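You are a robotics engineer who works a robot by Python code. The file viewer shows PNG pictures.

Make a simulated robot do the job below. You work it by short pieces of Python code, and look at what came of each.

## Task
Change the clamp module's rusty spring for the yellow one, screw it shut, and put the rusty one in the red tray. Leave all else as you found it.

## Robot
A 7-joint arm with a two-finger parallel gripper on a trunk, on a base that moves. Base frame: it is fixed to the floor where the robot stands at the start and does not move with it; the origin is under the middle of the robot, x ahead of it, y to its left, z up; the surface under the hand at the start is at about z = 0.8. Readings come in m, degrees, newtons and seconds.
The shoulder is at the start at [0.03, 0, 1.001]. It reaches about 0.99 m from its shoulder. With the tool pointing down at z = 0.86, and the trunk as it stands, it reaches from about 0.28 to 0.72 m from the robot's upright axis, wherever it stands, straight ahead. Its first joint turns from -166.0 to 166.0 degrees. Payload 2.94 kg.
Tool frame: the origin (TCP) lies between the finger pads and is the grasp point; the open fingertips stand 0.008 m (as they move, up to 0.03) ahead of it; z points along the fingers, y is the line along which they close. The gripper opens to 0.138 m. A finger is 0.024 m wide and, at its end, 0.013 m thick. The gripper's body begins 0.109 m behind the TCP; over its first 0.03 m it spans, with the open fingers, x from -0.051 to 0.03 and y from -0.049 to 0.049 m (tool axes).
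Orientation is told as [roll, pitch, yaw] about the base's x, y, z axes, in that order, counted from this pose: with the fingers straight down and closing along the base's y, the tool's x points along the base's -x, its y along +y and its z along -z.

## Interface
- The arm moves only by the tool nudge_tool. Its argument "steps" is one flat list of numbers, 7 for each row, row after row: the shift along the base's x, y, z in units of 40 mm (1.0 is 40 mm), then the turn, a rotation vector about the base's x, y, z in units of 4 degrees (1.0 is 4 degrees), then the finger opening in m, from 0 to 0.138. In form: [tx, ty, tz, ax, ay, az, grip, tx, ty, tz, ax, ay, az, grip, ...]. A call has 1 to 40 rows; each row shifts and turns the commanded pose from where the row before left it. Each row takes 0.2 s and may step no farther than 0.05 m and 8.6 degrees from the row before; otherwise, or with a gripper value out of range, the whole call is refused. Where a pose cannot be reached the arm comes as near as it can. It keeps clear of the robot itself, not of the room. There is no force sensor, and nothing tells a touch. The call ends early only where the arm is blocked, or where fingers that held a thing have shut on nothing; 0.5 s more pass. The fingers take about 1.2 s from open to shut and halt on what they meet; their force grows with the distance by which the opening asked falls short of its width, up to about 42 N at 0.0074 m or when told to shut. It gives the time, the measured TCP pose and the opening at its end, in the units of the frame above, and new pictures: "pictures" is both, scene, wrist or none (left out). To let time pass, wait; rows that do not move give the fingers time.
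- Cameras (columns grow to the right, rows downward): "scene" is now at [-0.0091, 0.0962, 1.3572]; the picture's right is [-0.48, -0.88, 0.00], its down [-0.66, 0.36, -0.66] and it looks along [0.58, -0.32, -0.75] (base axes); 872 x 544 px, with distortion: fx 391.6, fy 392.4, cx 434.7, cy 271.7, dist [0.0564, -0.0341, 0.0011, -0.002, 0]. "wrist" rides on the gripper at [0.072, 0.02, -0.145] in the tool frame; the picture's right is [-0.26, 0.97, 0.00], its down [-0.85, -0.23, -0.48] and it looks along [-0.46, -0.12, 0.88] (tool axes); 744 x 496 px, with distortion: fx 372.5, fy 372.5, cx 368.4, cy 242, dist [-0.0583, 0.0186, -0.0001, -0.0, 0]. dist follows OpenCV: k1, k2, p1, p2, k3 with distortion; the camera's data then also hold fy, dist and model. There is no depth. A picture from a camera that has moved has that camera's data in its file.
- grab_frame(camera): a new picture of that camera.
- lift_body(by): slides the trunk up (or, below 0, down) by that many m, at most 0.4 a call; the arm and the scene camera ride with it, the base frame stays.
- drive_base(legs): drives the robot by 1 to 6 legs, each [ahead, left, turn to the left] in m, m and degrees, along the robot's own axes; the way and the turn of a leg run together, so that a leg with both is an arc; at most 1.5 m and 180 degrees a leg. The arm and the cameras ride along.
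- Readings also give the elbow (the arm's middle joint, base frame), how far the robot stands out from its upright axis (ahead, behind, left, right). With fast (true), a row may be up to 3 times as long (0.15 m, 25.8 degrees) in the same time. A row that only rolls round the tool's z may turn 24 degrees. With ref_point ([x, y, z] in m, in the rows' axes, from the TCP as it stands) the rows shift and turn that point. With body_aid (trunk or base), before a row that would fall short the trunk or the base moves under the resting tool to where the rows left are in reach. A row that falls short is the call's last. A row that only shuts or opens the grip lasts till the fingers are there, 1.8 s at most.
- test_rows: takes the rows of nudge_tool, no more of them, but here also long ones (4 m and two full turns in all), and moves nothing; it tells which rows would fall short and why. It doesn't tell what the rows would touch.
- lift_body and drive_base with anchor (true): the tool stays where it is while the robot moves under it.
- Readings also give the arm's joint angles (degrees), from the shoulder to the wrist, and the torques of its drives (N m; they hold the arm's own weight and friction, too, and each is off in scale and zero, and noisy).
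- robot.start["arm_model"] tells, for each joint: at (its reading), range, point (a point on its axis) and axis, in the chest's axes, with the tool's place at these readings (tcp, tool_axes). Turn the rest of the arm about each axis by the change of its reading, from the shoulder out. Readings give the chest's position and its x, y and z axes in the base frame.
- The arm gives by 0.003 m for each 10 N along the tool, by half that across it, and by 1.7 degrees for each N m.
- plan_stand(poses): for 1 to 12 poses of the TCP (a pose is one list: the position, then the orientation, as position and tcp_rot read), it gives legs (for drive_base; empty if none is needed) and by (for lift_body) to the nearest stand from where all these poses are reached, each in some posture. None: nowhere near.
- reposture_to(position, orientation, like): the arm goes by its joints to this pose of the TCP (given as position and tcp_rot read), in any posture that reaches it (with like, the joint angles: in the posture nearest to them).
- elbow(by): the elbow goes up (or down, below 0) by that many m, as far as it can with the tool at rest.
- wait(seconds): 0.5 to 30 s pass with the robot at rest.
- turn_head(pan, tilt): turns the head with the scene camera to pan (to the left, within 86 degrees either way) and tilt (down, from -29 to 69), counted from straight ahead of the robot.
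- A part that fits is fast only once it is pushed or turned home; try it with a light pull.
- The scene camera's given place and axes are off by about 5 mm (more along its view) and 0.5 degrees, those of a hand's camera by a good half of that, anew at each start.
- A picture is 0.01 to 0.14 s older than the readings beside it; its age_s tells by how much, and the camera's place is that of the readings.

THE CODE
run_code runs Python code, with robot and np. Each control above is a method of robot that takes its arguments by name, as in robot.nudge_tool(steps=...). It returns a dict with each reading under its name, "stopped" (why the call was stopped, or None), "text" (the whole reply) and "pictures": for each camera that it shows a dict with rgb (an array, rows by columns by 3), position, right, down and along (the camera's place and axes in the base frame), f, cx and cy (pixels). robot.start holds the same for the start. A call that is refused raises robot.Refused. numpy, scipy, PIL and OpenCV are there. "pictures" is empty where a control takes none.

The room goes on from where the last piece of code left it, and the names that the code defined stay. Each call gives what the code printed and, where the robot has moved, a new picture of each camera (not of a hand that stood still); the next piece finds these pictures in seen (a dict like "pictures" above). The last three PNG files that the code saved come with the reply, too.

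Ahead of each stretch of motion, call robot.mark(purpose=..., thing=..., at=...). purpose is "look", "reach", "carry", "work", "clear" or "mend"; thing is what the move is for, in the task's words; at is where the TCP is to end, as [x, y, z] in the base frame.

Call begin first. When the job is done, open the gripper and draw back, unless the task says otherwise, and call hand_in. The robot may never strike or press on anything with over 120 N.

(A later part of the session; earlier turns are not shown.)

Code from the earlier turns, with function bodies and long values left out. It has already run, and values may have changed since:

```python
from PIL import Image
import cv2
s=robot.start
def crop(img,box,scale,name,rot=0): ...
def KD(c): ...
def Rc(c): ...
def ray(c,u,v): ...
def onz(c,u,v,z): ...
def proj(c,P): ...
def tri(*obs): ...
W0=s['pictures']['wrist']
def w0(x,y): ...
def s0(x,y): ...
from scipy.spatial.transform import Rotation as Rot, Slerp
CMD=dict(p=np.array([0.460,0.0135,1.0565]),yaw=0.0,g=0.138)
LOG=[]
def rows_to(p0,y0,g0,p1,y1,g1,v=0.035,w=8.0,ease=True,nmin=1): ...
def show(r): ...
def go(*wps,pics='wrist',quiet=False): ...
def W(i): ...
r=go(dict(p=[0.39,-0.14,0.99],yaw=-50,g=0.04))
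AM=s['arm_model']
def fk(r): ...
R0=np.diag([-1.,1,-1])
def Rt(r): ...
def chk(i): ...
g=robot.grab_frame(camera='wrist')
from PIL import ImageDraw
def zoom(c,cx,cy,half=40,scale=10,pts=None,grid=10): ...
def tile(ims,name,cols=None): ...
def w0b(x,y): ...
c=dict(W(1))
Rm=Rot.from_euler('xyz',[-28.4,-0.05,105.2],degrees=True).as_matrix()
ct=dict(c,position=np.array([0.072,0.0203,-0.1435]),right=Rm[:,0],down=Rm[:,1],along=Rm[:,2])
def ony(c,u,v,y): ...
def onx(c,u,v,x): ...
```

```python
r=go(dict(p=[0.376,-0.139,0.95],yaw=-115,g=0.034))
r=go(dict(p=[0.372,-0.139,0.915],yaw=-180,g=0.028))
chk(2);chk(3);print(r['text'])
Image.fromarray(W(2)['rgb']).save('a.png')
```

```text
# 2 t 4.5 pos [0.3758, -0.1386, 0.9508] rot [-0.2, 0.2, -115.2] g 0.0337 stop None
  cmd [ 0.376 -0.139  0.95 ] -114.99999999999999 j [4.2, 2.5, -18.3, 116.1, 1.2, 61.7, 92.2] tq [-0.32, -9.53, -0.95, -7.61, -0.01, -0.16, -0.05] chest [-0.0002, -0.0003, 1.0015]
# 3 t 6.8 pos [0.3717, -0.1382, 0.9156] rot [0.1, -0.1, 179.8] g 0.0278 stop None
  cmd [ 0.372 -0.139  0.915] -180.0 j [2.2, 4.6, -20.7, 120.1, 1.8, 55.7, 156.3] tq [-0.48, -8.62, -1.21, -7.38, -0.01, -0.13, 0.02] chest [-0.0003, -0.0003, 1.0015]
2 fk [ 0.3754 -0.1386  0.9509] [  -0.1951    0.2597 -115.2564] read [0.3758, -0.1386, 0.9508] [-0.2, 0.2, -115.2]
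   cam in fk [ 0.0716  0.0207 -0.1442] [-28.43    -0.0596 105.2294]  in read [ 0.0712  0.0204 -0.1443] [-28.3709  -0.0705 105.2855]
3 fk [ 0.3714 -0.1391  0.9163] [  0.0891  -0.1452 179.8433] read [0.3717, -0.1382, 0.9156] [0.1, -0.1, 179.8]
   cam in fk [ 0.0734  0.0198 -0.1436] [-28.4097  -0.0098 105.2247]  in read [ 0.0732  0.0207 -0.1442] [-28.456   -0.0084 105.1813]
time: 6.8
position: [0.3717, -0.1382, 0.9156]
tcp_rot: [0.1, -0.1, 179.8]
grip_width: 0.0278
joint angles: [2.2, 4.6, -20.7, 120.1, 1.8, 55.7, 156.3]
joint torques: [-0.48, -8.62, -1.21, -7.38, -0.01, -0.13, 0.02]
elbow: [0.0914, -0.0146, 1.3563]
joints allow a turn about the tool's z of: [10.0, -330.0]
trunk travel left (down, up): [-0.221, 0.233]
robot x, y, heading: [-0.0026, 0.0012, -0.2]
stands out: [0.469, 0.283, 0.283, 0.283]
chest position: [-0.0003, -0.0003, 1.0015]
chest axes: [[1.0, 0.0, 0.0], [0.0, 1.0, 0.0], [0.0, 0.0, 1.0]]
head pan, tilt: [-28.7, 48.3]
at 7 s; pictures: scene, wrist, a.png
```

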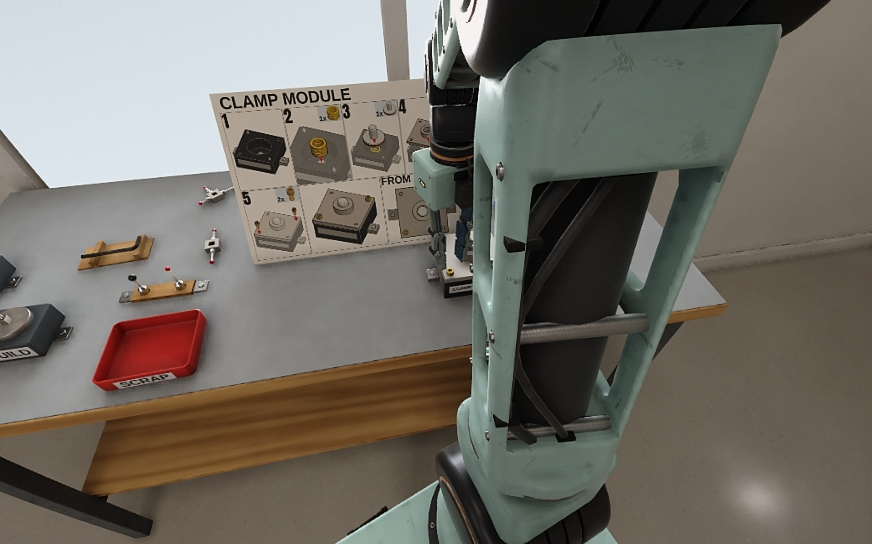

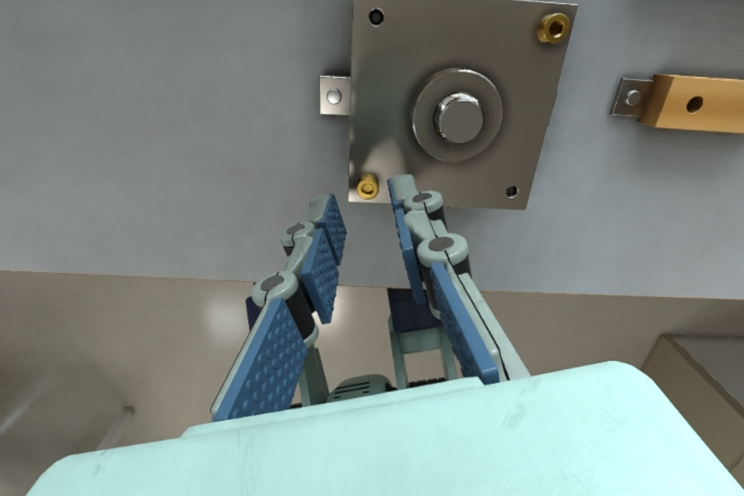

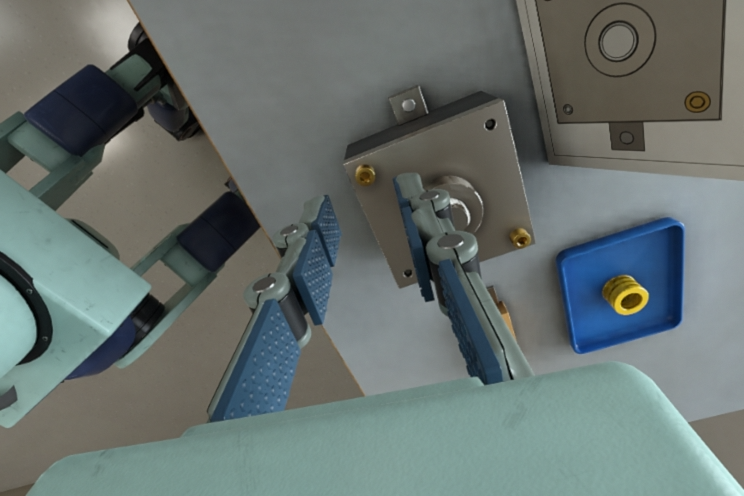

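```python
F0=dict(s1=[0.3723,-0.139,0.8615],s2=[0.4277,-0.2487,0.8605],h1=[0.3452,-0.2214,0.853],h2=[0.4545,-0.166,0.853],rod=[0.3997,-0.1928,0.8793],tab=[0.4213,-0.1314,0.8085],spr=[0.4739,-0.393,0.826],tab2=list(onz(W(3),633,97.5,0.807)))
for fn,keys in (('a.png',['s1','s2','h1']),('b.png',['h2','tab','tab2']),('c.png',['rod','spr'])):
    ims=[]
    for k in keys:
        for i in range(4):
            u,v=proj(W(i),F0[k])[0]
            ims.append(zoom(W(i),np.clip(u,0,744),np.clip(v,0,496),*((20,10) if fn!='c.png' else (33,6))))
    tile(ims,fn,4)
```

```text
at 7 s; pictures: a.png, b.png, c.png
```

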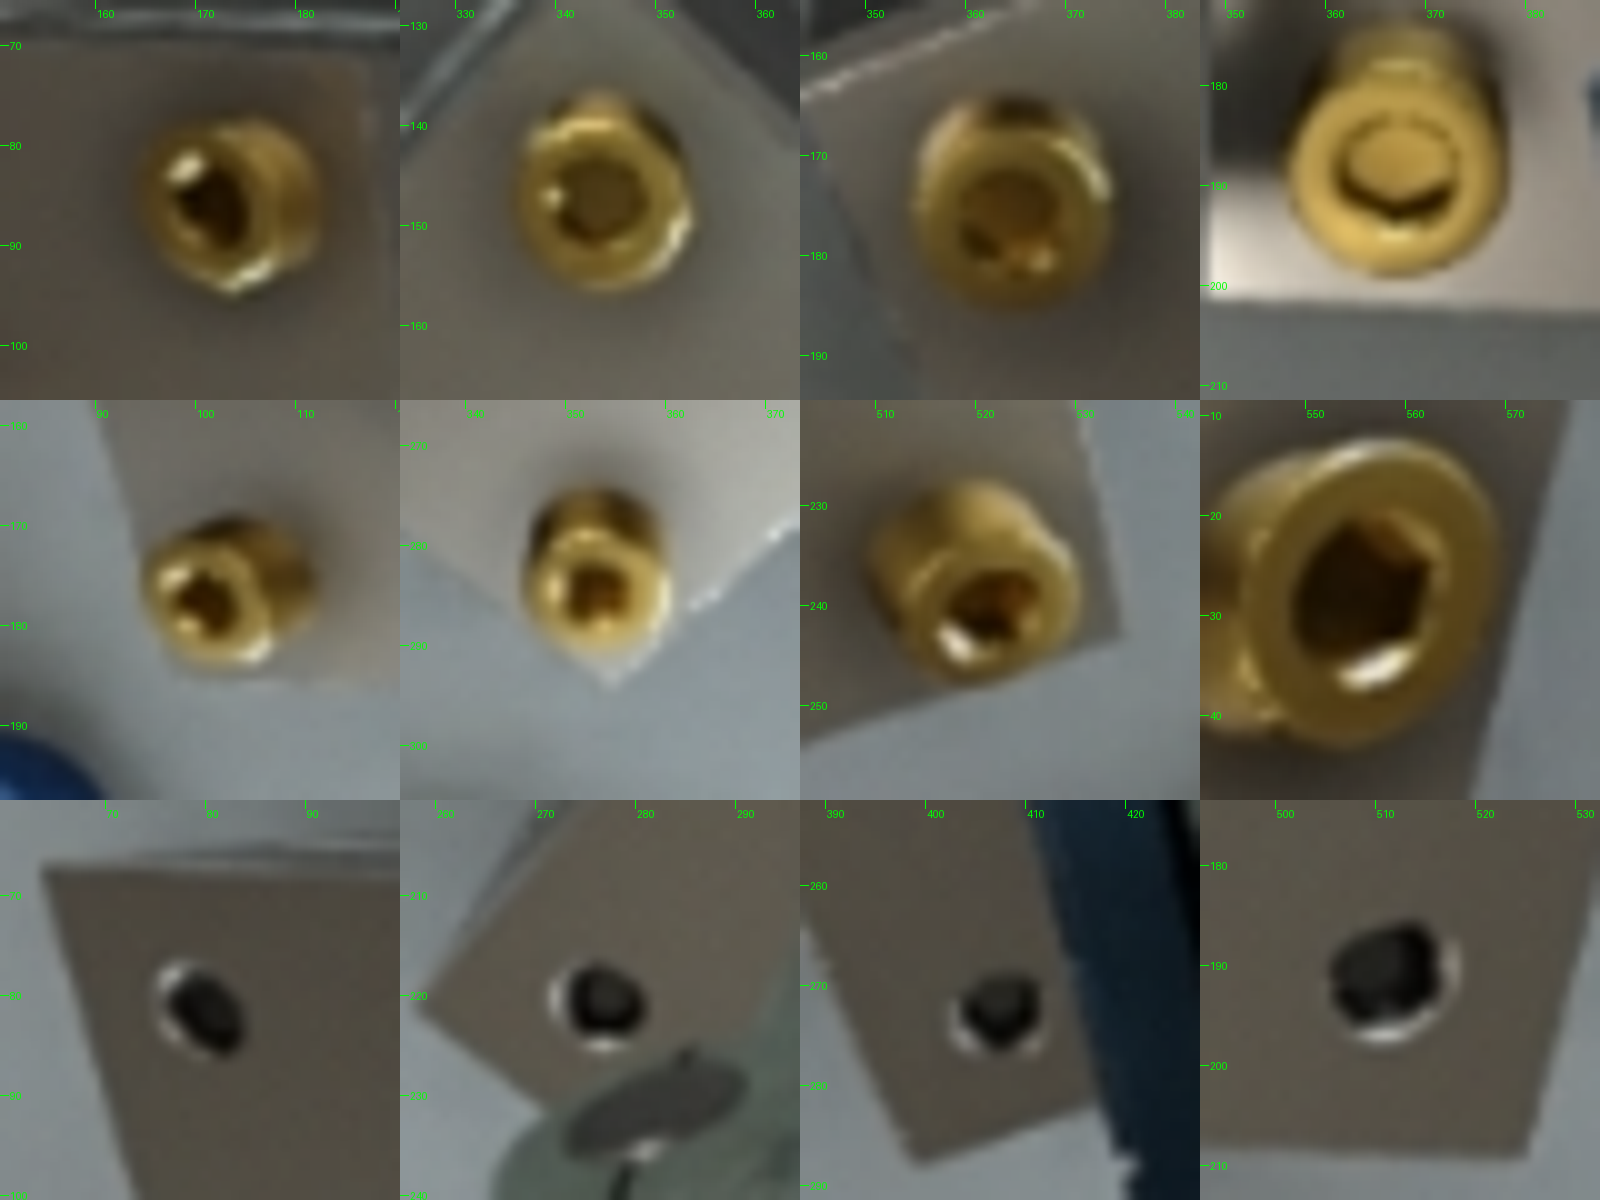

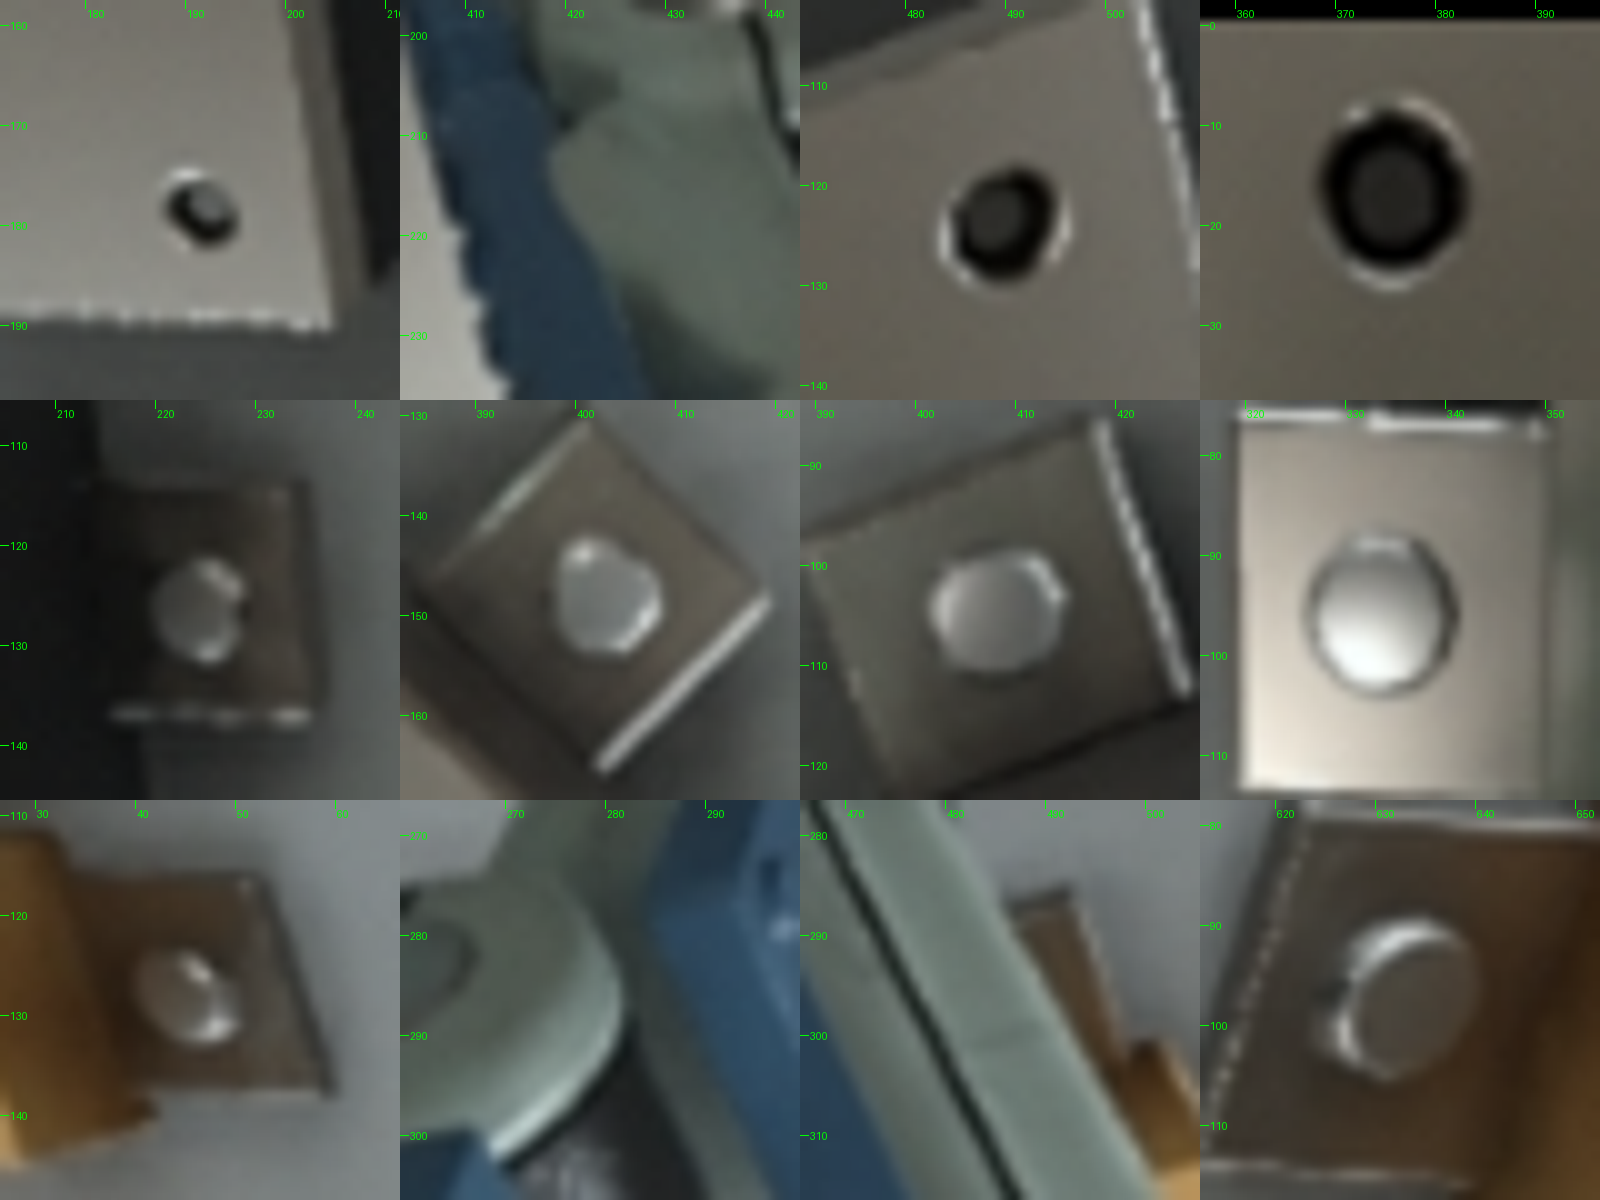

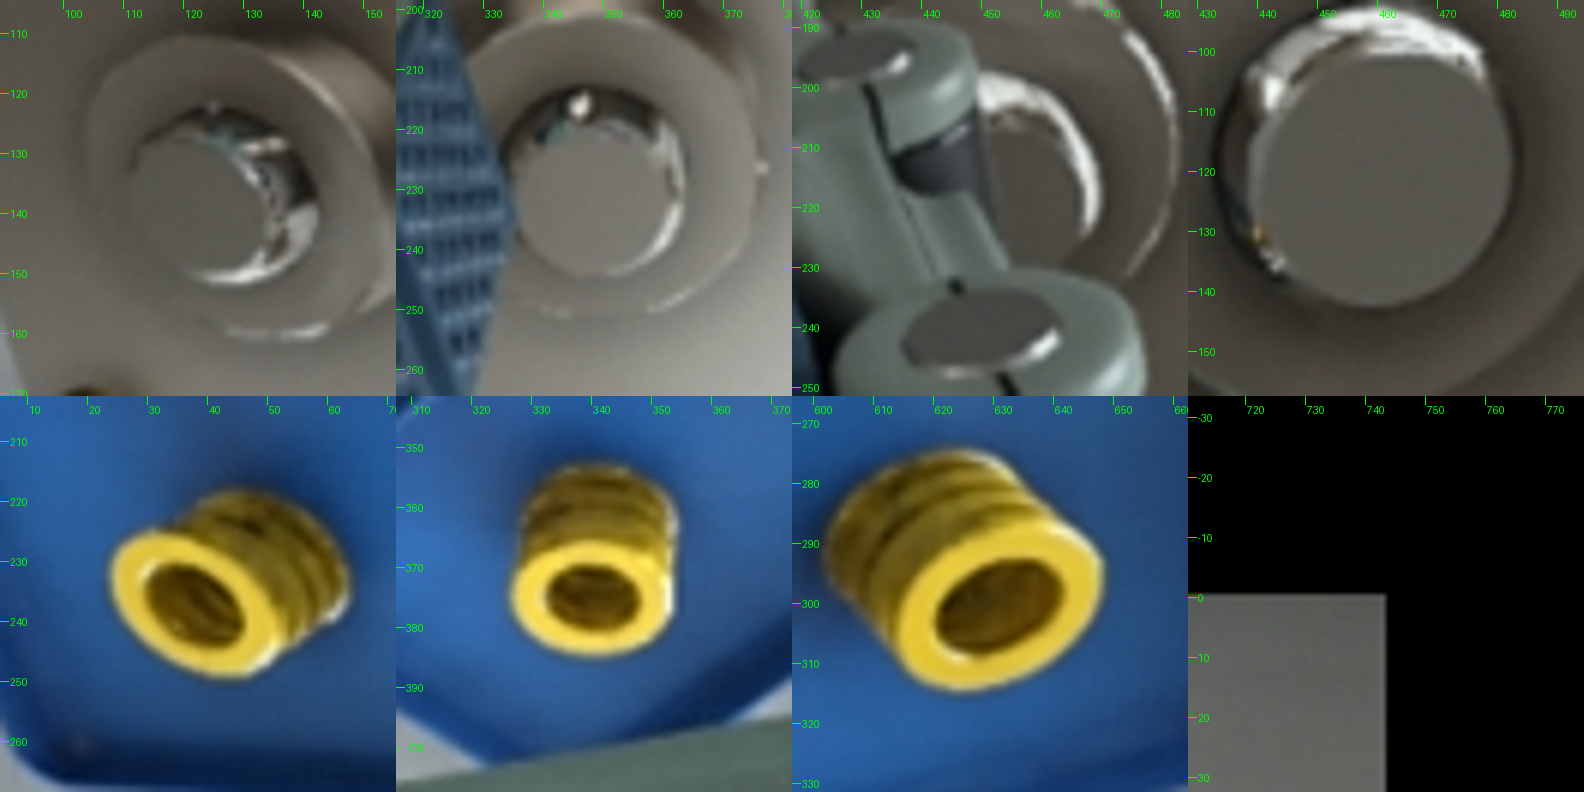

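```python
from scipy.optimize import least_squares
OBS={
 's1':{0:(171.2,86.0),1:(344.5,147.8),2:(364.8,176.2),3:(367.2,188.8)},
 's2':{0:(100.9,178.0),1:(353.2,284.7),2:(521.8,240.6),3:(556.0,28.2)},
 'h1':{0:(79.5,81.4),1:(276.3,221.2),2:(407.1,272.8),3:(511.8,191.4)},
 'c1':{0:(63.4,66.7),1:(257.6,221.0),2:(399.0,288.3),3:(525.2,209.5)},
 'h2':{0:(191.4,178.4),2:(489.8,124.3),3:(375.7,16.8)},
 'tab':{0:(224.2,126.6),1:(403.1,148.3),2:(408.1,104.8),3:(333.6,96.4)},
 'tab2':{0:(44.3,128.3),3:(633.3,97.7)},
 'rod':{0:(122.8,139.3),1:(349.0,231.6),3:(461.0,121.2)},
 'spr':{0:(37.6,237.2),1:(340.2,375.3),2:(631.0,300.9)},
 'c4':{1:(354.6,294.2),2:(535.0,243.3)},
}
def cam_from(p,R,mt,mR,base):
    Q=R@mR
    return dict(base,position=p+R@mt,right=Q[:,0],down=Q[:,1],along=Q[:,2])
def nominal():
    ts=[];Rs=[]
    for i,l in enumerate(LOG):
        if 'wrist' not in l['r']['pictures']: continue
        r=l['r'];c=W(i)
        for p,R in (fk(r),(np.array(r['position']),Rt(r))):
            ts.append(R.T@(c['position']-p));Rs.append(R.T@Rc(c))
    return np.mean(ts,0),Rot.from_matrix(Rs).mean().as_matrix()
NT,NR=nominal()
def pose(i):
    r=LOG[i]['r'] if isinstance(i,int) else i
    ps=[fk(r),(np.array(r['position']),Rt(r))]
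    if 'wrist' in r['pictures']:
        c=r['pictures']['wrist'];R=Rc(c)@NR.T; ps.append((c['position']-R@NT,R))
    return np.mean([p for p,_ in ps],0),Rot.from_matrix([R for _,R in ps]).mean().as_matrix()
def BA(verbose=True):
    global MT,MR,PT,VP
    views=sorted({i for o in OBS.values() for i in o});keys=list(OBS)
    P0={i:pose(i) for i in views}
    x0=np.r_[np.zeros(6+6*len(views)),np.concatenate([tri(*[(W(i),*uv) for i,uv in OBS[k].items()])[0] for k in keys])*1000]
    def un(x):
        mt=NT+x[:3]/1000;mR=Rot.from_rotvec(np.radians(x[3:6])).as_matrix()@NR
        vp={i:(P0[i][0]+x[6+6*j:9+6*j]/1000,Rot.from_rotvec(np.radians(x[9+6*j:12+6*j])).as_matrix()@P0[i][1]) for j,i in enumerate(views)}
        return mt,mR,vp,dict(zip(keys,x[6+6*len(views):].reshape(-1,3)/1000))
    def res(x):
        mt,mR,vp,pt=un(x);o=[x[:3]/2.5,x[3:6]/0.3]
        for j,i in enumerate(views):
            o+=[x[6+6*j:9+6*j]/0.4,x[9+6*j:12+6*j]/0.06]
        for i in views:
            c=cam_from(*vp[i],mt,mR,W(i));ks=[k for k in keys if i in OBS[k]]
            o.append(((proj(c,[pt[k] for k in ks])-[OBS[k][i] for k in ks])/0.3).ravel())
        return np.concatenate(o)
    f=least_squares(res,x0,diff_step=None,x_scale=1.0)
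    sd=np.sqrt(np.diag(np.linalg.inv(f.jac.T@f.jac)))
    MT,MR,VP,PT=un(f.x);n=6+6*len(views)
    if verbose:
        print('mount',f.x[:6],'sd',sd[:6],MT,'px rms',np.sqrt(np.mean(f.fun[n:]**2))*.3)
        print(f.x[6:n].reshape(-1,6).round(2))
        for j,k in enumerate(keys): print(k,PT[k],sd[n+3*j:n+3*j+3].round(2))
BA()
def C(i): return cam_from(*(VP[i] if i in VP else pose(i)),MT,MR,W(i))
def CT(i): return cam_from(np.zeros(3),np.eye(3),MT,MR,W(i))
tile([zoom(W(3),365,215,(60,55),8),zoom(W(2),365,215,(60,55),8)],'a.png')
```

```text
mount [0.2474 0.9737 0.0454 0.0064 0.0091 0.1279] sd [0.5535 0.4982 2.4988 0.0692 0.1022 0.1962] [ 0.0725  0.0214 -0.1437] px rms 0.1696118219236407
[[-0.07  0.08 -0.13  0.01 -0.    0.02]
 [ 0.22 -0.22  0.27 -0.02 -0.02 -0.01]
 [-0.15  0.34 -0.33  0.03  0.02 -0.02]
 [ 0.   -0.2   0.2  -0.02 -0.01 -0.  ]]
s1 [ 0.3721 -0.1397  0.857 ] [0.33 0.33 2.71]
s2 [ 0.4275 -0.2494  0.8579] [0.63 0.83 2.82]
h1 [ 0.3443 -0.223   0.8486] [0.57 0.65 2.76]
c1 [ 0.3297 -0.2303  0.8479] [0.61 0.69 2.76]
h2 [ 0.4547 -0.1671  0.8494] [0.47 0.49 2.77]
tab [ 0.421  -0.1308  0.8079] [0.34 0.35 2.81]
tab2 [ 0.3682 -0.3226  0.803 ] [0.89 1.37 3.16]
rod [ 0.4    -0.1945  0.875 ] [0.45 0.53 2.72]
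spr [ 0.475  -0.4002  0.8204] [1.32 3.2  3.84]
c4 [ 0.434  -0.2619  0.8526] [0.72 1.42 3.19]
at 7 s; pictures: a.png
```

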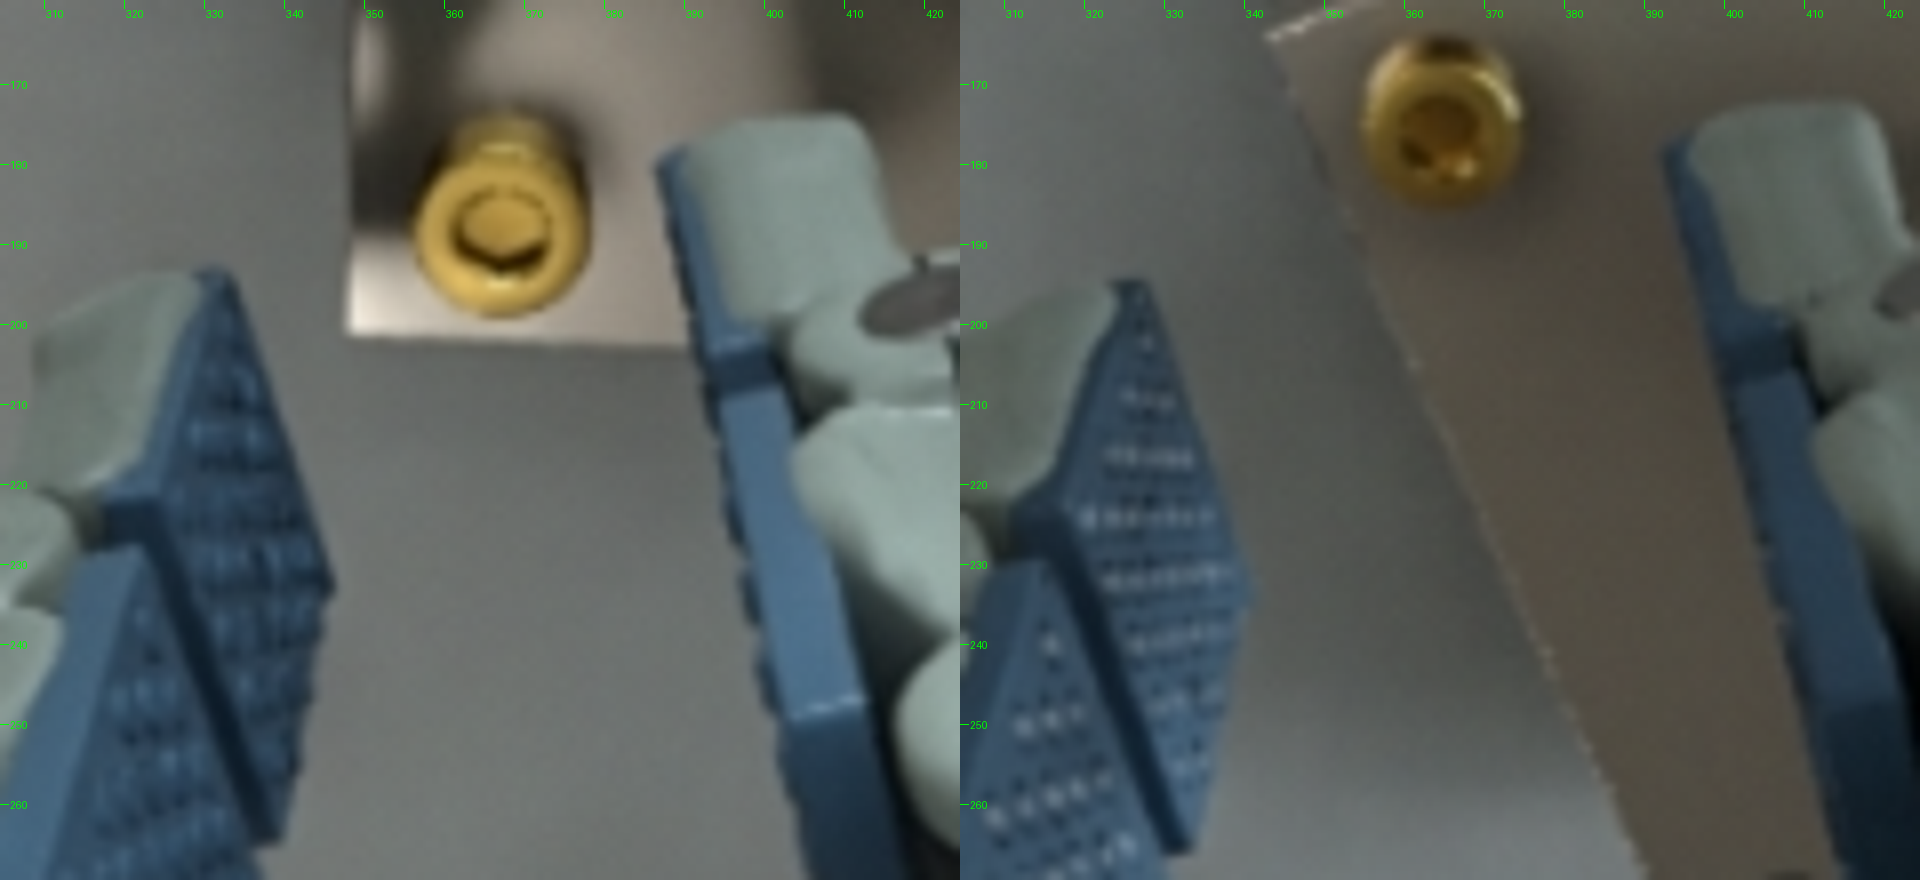

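```python
def onzt(c,u,v,z): return onz(c,u,v,z)
for z in (0.026,0.028,0.030,0.032,0.034):
    print(z)
    for i,pts in ((3,[(332.7,193.3),(346.4,233.5),(386.3,179.5)]),(2,[(327.2,194.8),(341.3,235),(392.3,178)]),(1,[(321.5,196),(335.5,236),(398,177)])):
        print('  ',LOG[i]['r']['grip_width'],[ (onz(CT(i),*p,z)[:2]*1000).round(1) for p in pts])
tile([zoom(W(0),220,270,(45,55),8),zoom(W(0),535,200,(45,55),8)],'a.png')
def circ(c,r,n=60):
    t=np.linspace(0,2*np.pi,n,endpoint=False); return np.array(c)+np.c_[r*np.cos(t),r*np.sin(t),0*t]
def cyl(cam,xy,r,zs,n=60): return np.vstack([proj(cam,circ([xy[0],xy[1],z],r,n)) for z in zs])
MC=(PT['s1']+PT['s2']+PT['h1']+PT['h2'])[:2]/4;print(MC)
def modpts(c): return np.vstack([cyl(c,PT['s1'],.0065,[.849,.857],30),cyl(c,PT['s2'],.0065,[.849,.857],30),cyl(c,MC,.020,[.849,.865]),cyl(c,MC,.010,[.865,.875])])
zoom(W(3),460,110,(125,105),5,modpts(C(3))).save('b.png')
zoom(W(0),148,127,(95,72),7,modpts(C(0))).save('c.png')
```

```text
0.026
   0.0278 [array([ 14.4, -12.6]), array([ -8.3, -12.6]), array([14.4, 14.1])]
   0.0337 [array([ 14.4, -15.4]), array([ -8.4, -15.4]), array([14.3, 17. ])]
   0.0397 [array([ 14.6, -18.3]), array([ -8.2, -18.4]), array([14.1, 19.8])]
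0.028
   0.0278 [array([ 13.8, -13. ]), array([ -9.2, -13. ]), array([13.7, 14. ])]
   0.0337 [array([ 13.7, -15.9]), array([ -9.3, -15.8]), array([13.6, 17. ])]
   0.0397 [array([ 13.9, -18.8]), array([ -9.1, -18.9]), array([13.4, 19.7])]
0.03
   0.0278 [array([ 13.1, -13.4]), array([-10.2, -13.4]), array([13. , 13.9])]
   0.0337 [array([ 13. , -16.3]), array([-10.3, -16.2]), array([13. , 16.9])]
   0.0397 [array([ 13.2, -19.3]), array([-10.1, -19.4]), array([12.7, 19.7])]
0.032
   0.0278 [array([ 12.4, -13.8]), array([-11.1, -13.8]), array([12.3, 13.9])]
   0.0337 [array([ 12.4, -16.8]), array([-11.2, -16.7]), array([12.3, 16.9])]
   0.0397 [array([ 12.5, -19.7]), array([-11. , -19.8]), array([12. , 19.7])]
0.034
   0.0278 [array([ 11.7, -14.2]), array([-12.1, -14.2]), array([11.6, 13.8])]
   0.0337 [array([ 11.7, -17.2]), array([-12.2, -17.1]), array([11.6, 16.8])]
   0.0397 [array([ 11.8, -20.2]), array([-12. , -20.3]), array([11.3, 19.7])]
[ 0.3996 -0.1948]
at 7 s; pictures: a.png, b.png, c.png
```

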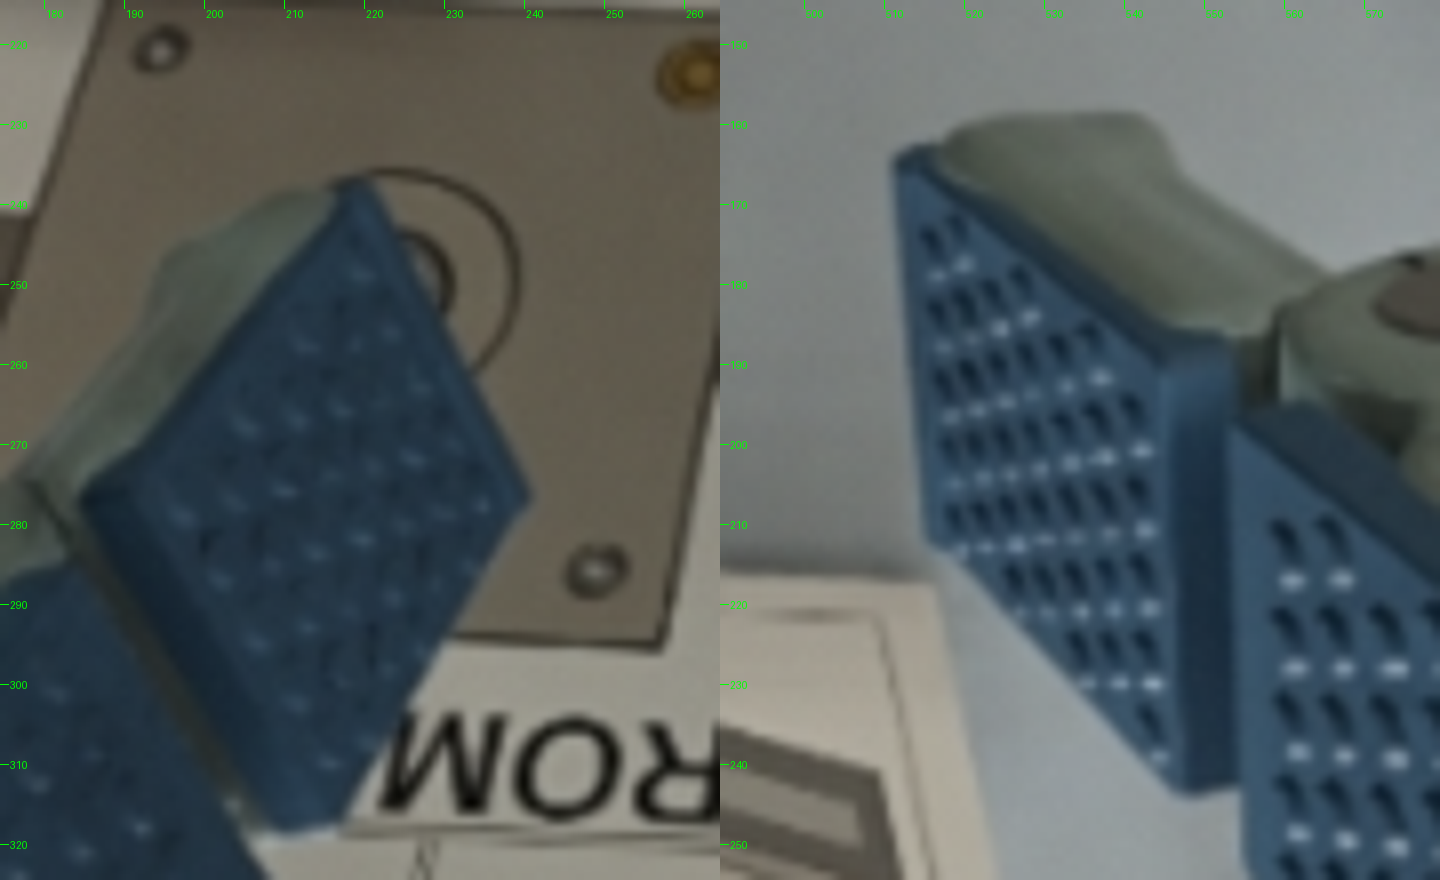

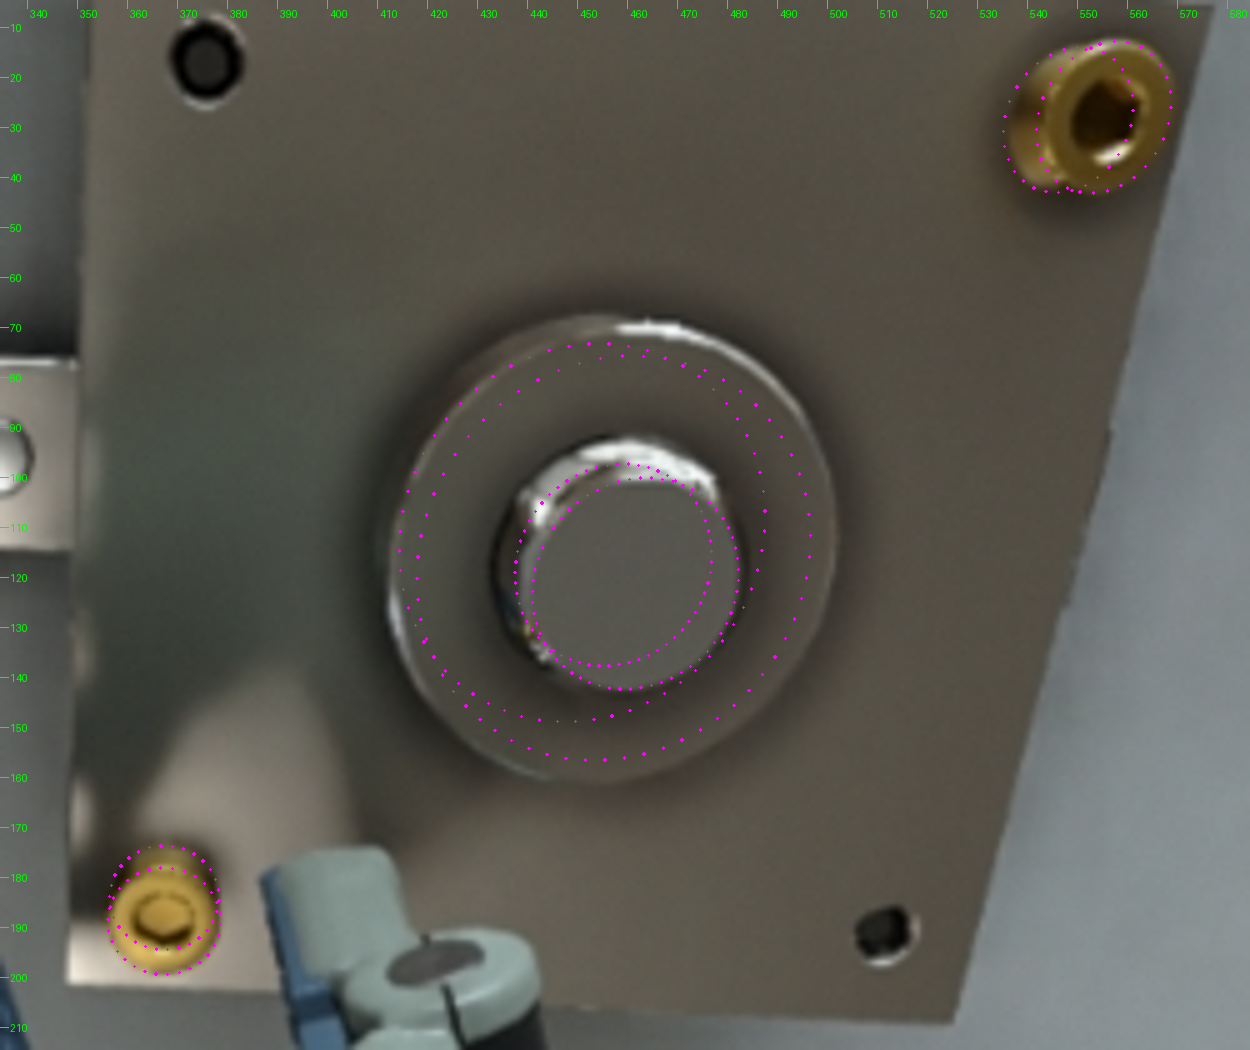

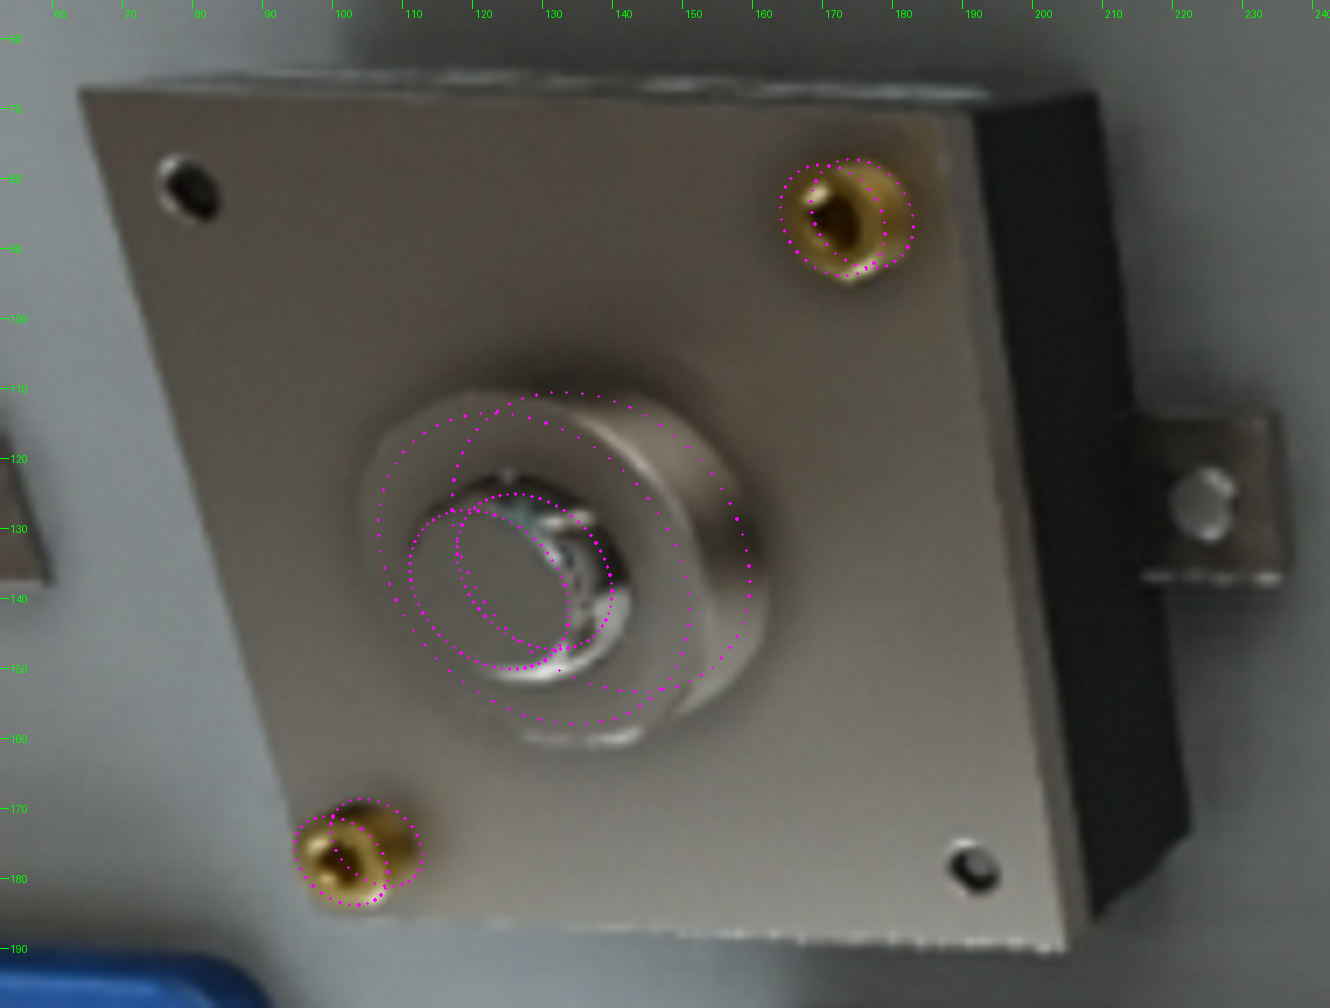

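```python
for z in (0.008,0.010,0.012):
    print(z,[ (onz(CT(0),*p,z)[:2]*1000).round(1) for p in [(221.5,237.5),(241,276.5),(510.8,164),(515,212.5)]])
FING=[((0.0118,-0.0139,0.030),(332.7,193.3)),((-0.0118,-0.0139,0.030),(346.4,233.5)),((0.0118,0.0139,0.030),(386.3,179.5)),
((0.0118,-0.0168,0.030),(327.2,194.8)),((-0.0118,-0.0168,0.030),(341.3,235)),((0.0118,0.0168,0.030),(392.3,178)),
((0.0118,-0.069,0.008),(221.5,237.5)),((-0.0118,-0.069,0.008),(241,276.5)),((0.0118,0.069,0.008),(510.8,164)),((-0.0118,0.069,0.008),(515,212.5))]
def BA(verbose=True):
    global MT,MR,PT,VP
    views=sorted({i for o in OBS.values() for i in o});keys=list(OBS)
    P0={i:pose(i) for i in views}
    x0=np.r_[np.zeros(6+6*len(views)),np.concatenate([tri(*[(W(i),*uv) for i,uv in OBS[k].items()])[0] for k in keys])*1000]
    def un(x):
        mt=NT+x[:3]/1000;mR=Rot.from_rotvec(np.radians(x[3:6])).as_matrix()@NR
        vp={i:(P0[i][0]+x[6+6*j:9+6*j]/1000,Rot.from_rotvec(np.radians(x[9+6*j:12+6*j])).as_matrix()@P0[i][1]) for j,i in enumerate(views)}
        return mt,mR,vp,dict(zip(keys,x[6+6*len(views):].reshape(-1,3)/1000))
    def res(x):
        mt,mR,vp,pt=un(x);o=[x[:3]/2.5,x[3:6]/0.3]
        for j,i in enumerate(views):
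            o+=[x[6+6*j:9+6*j]/0.4,x[9+6*j:12+6*j]/0.06]
        for i in views:
            c=cam_from(*vp[i],mt,mR,W(i));ks=[k for k in keys if i in OBS[k]]
            o.append(((proj(c,[pt[k] for k in ks])-[OBS[k][i] for k in ks])/0.3).ravel())
        c=cam_from(np.zeros(3),np.eye(3),mt,mR,W(0))
        o.append(((proj(c,[a for a,b in FING])-[b for a,b in FING])/0.7).ravel())
        return np.concatenate(o)
    f=least_squares(res,x0)
    sd=np.sqrt(np.diag(np.linalg.inv(f.jac.T@f.jac)))
    MT,MR,VP,PT=un(f.x);n=6+6*len(views)
    if verbose:
        print('mount',f.x[:6],'sd',sd[:6],MT,'px rms',np.sqrt(np.mean(f.fun[n:-20]**2))*.3,(f.fun[-20:]*.7).round(1))
        print(f.x[6:n].reshape(-1,6).round(2))
        for j,k in enumerate(keys): print(k,PT[k],sd[n+3*j:n+3*j+3].round(2))
BA()
def tip(i):
    p,R=VP[i] if (isinstance(i,int) and i in VP) else pose(i); return p+R[:,2]*0.03
for i in range(4): print(i,(VP[i][0]-LOG[i]['p'])*1000,(tip(i)-LOG[i]['p'])*1000)
```

```text
0.008 [array([ 13.7, -65.6]), array([ -8.7, -65.9]), array([13.5, 67.1]), array([-9.5, 66.8])]
0.01 [array([ 12.9, -66.8]), array([ -9.7, -67.1]), array([12.7, 67.7]), array([-10.5,  67.4])]
0.012 [array([ 12.1, -67.9]), array([-10.8, -68.2]), array([12. , 68.3]), array([-11.6,  68. ])]
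mount [ 0.912   1.2591 -5.2613  0.0396 -0.0387  0.0153] sd [0.3373 0.31   0.3455 0.0631 0.0905 0.1145] [ 0.0731  0.0217 -0.149 ] px rms 0.17101563165800213 [ 0.5 -0.4  0.1 -0.9 -0.3 -0.2  0.6 -0.5  0.1 -1.1 -0.7 -0.2 -1.   0.5
 -0.1  1.   0.1  0.6  0.4  0. ]
[[ 0.07  0.28 -0.12  0.02 -0.01  0.03]
 [ 0.32 -0.46  0.3  -0.02 -0.02 -0.  ]
 [-0.29  0.25 -0.33  0.03  0.02 -0.02]
 [-0.1  -0.07  0.15 -0.01 -0.01 -0.  ]]
s1 [ 0.3722 -0.1398  0.8616] [0.29 0.3  0.89]
s2 [ 0.428  -0.2498  0.8625] [0.38 0.74 1.19]
h1 [ 0.3445 -0.2234  0.8532] [0.45 0.54 1.02]
c1 [ 0.3299 -0.2307  0.8526] [0.49 0.57 1.02]
h2 [ 0.4551 -0.1671  0.8539] [0.31 0.42 1.05]
tab [ 0.4212 -0.1307  0.8125] [0.27 0.32 1.13]
tab2 [ 0.3687 -0.323   0.8077] [0.62 1.3  1.83]
rod [ 0.4003 -0.1947  0.8795] [0.32 0.46 0.92]
spr [ 0.4759 -0.401   0.8249] [0.92 3.1  2.84]
c4 [ 0.4346 -0.2623  0.8571] [0.47 1.35 1.9 ]
0 [ 0.1098 -0.3927 -0.0448] [  0.1193  -0.4019 -30.0448]
1 [-0.2714  1.0107  0.2174] [ -0.3078   1.1719 -29.7821]
2 [-0.8081  0.4124  0.6555] [ -0.8642   0.5831 -29.3439]
3 [-0.2299  0.3066  1.1265] [ -0.297    0.2471 -28.8734]
at 7 s; pictures: none, as the robot has not moved
```

```python
S1=np.array([0.3724,-0.1400])
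r=go(dict(p=[*S1,0.8843],yaw=-186,g=0.022,v=0.02),pics=None)
r=go(dict(g=0.0))
robot.mark(purpose='work',thing='near screw of the clamp module',at=[*S1,0.8843])
r=go(dict(yaw=-96,w=20))
tile([zoom(W(5),365,205,(55,55),7),zoom(W(6),365,205,(55,55),7)],'a.png')
```

```text
# 4 t 7.8 pos [0.3719, -0.1388, 0.883] rot [0.1, -0.4, 173.8] g 0.0224 stop None
  cmd [ 0.3724 -0.14    0.8843] -186.0 j [2.3, 7.8, -21.0, 122.5, 3.4, 50.5, 160.7] tq [0.01, -9.63, -1.29, -7.39, 0.01, -0.1, -0.05] chest [-0.0004, -0.0003, 1.0016]
# 5 t 8.5 pos [0.3715, -0.1395, 0.8832] rot [0.1, -0.4, 173.8] g 0.0123 stop None
  cmd [ 0.3724 -0.14    0.8843] -186.0 j [2.3, 7.9, -21.1, 122.4, 3.4, 50.5, 160.7] tq [-1.01, -9.94, -0.43, -7.13, 0.37, -0.06, 0.0] chest [-0.0003, -0.0005, 1.0015]
# 6 t 10.1 pos [0.372, -0.1388, 0.8853] rot [0.0, -0.3, -96.0] g 0.0117 stop None
  cmd [ 0.3724 -0.14    0.8843] -96.0 j [9.5, 7.3, -13.4, 122.6, 1.9, 50.3, 72.1] tq [-0.8, -9.4, 0.05, -7.28, 0.56, -0.04, -0.01] chest [-0.0004, -0.0004, 1.0015]
at 10 s; pictures: scene, wrist, a.png
```

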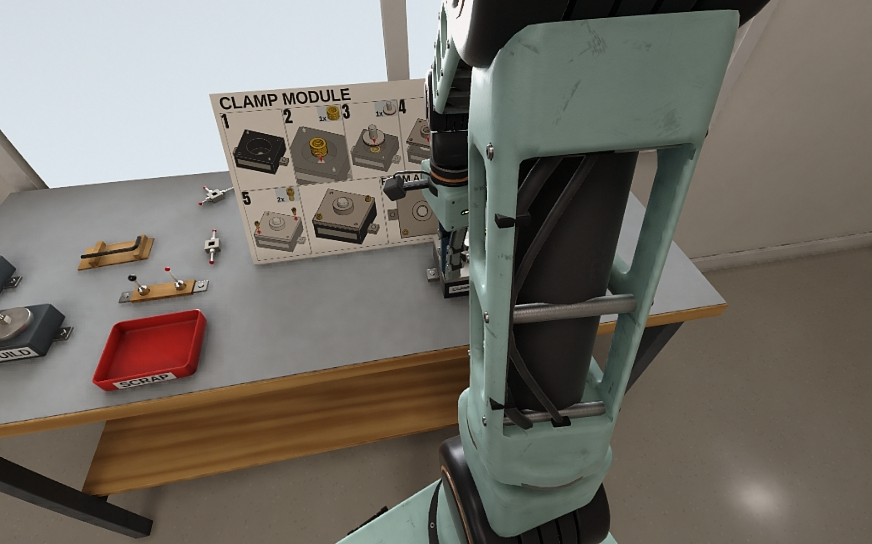

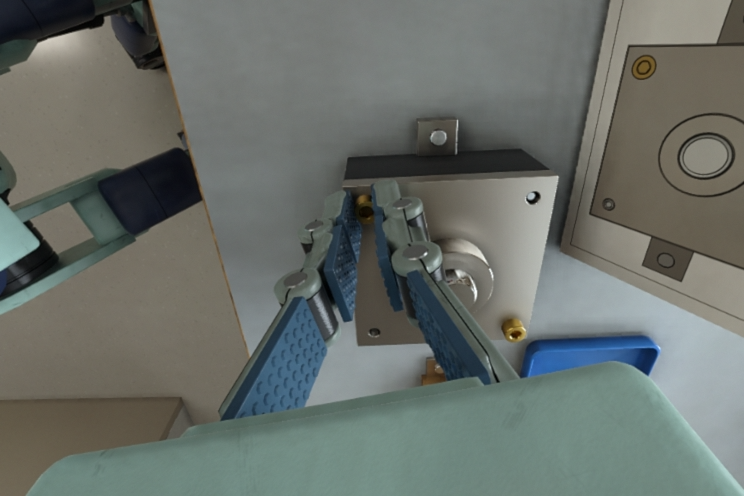

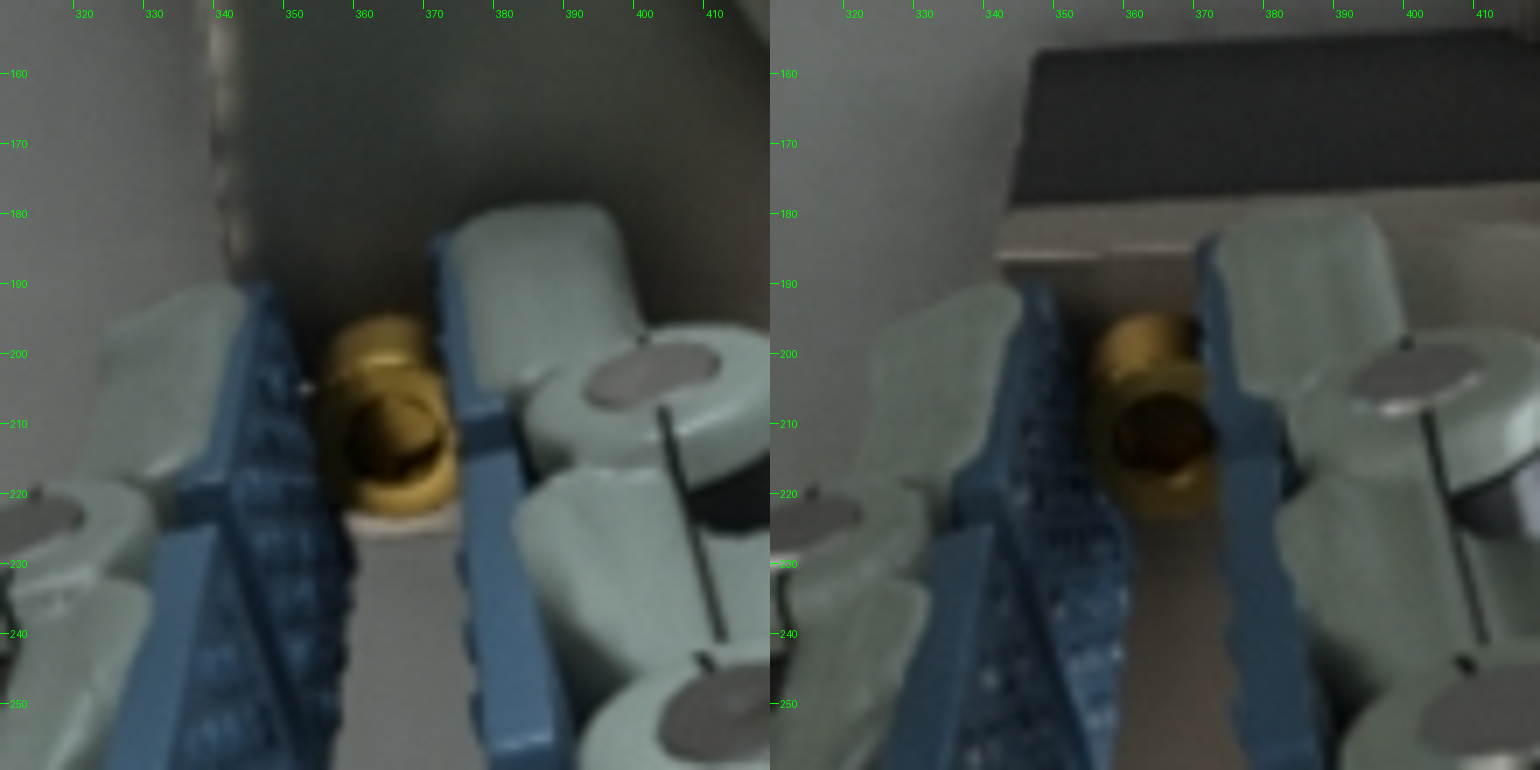

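```python
def ortho(c,ctr,half=0.01,n=400,yaw=0,gain=1.0,gamma=1.0):
    t=np.linspace(-half,half,n);U,V=np.meshgrid(t,t)
    a=np.radians(yaw);ex=np.array([np.sin(a),-np.cos(a),0]);ey=np.array([-np.cos(a),-np.sin(a),0])
    P=np.array(ctr)+U.reshape(-1,1)*ex+V.reshape(-1,1)*ey
    m=proj(c,P).reshape(n,n,2).astype(np.float32)
    im=cv2.remap(np.ascontiguousarray(c['rgb']),m[...,0],m[...,1],cv2.INTER_CUBIC)
    return Image.fromarray((255*np.clip(im/255*gain,0,1)**gamma).astype(np.uint8))
ims=[]
for i,uv in ((3,(367.2,188.8)),(5,(366.2,212)),(6,(366.2,212))):
    p=onz(C(i),*uv,0.8617);print(i,p,tip(i))
    ims.append(ortho(C(i),p,gain=1.0 if i==3 else 2,gamma=0.6))
tile(ims,'a.png')
print(proj(CT(5),[[0,0,0.021],[0,0,0.023],[0,0,0.025]]))
print(LOG[6]['r']['text'])
```

```text
3 [ 0.3723 -0.1398  0.8617] [ 0.3717 -0.1388  0.8861]
5 [ 0.3725 -0.1403  0.8617] [ 0.3721 -0.1398  0.854 ]
6 [ 0.372  -0.14    0.8617] [ 0.3717 -0.1397  0.8555]
[[365.4196 213.9996]
 [365.4525 212.3716]
 [365.4847 210.7741]]
time: 10.1
position: [0.372, -0.1388, 0.8853]
tcp_rot: [0.0, -0.3, -96.0]
grip_width: 0.0117
joint angles: [9.5, 7.3, -13.4, 122.6, 1.9, 50.3, 72.1]
joint torques: [-0.8, -9.4, 0.05, -7.28, 0.56, -0.04, -0.01]
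elbow: [0.1071, -0.0245, 1.3503]
joints allow a turn about the tool's z of: [100.0, -250.0]
trunk travel left (down, up): [-0.221, 0.233]
robot x, y, heading: [-0.0026, 0.0012, -0.2]
stands out: [0.423, 0.283, 0.283, 0.283]
chest position: [-0.0004, -0.0004, 1.0015]
chest axes: [[1.0, -0.0001, 0.0001], [0.0001, 1.0, 0.0002], [-0.0001, -0.0002, 1.0]]
head pan, tilt: [-28.7, 48.3]
at 10 s; pictures: a.png
```

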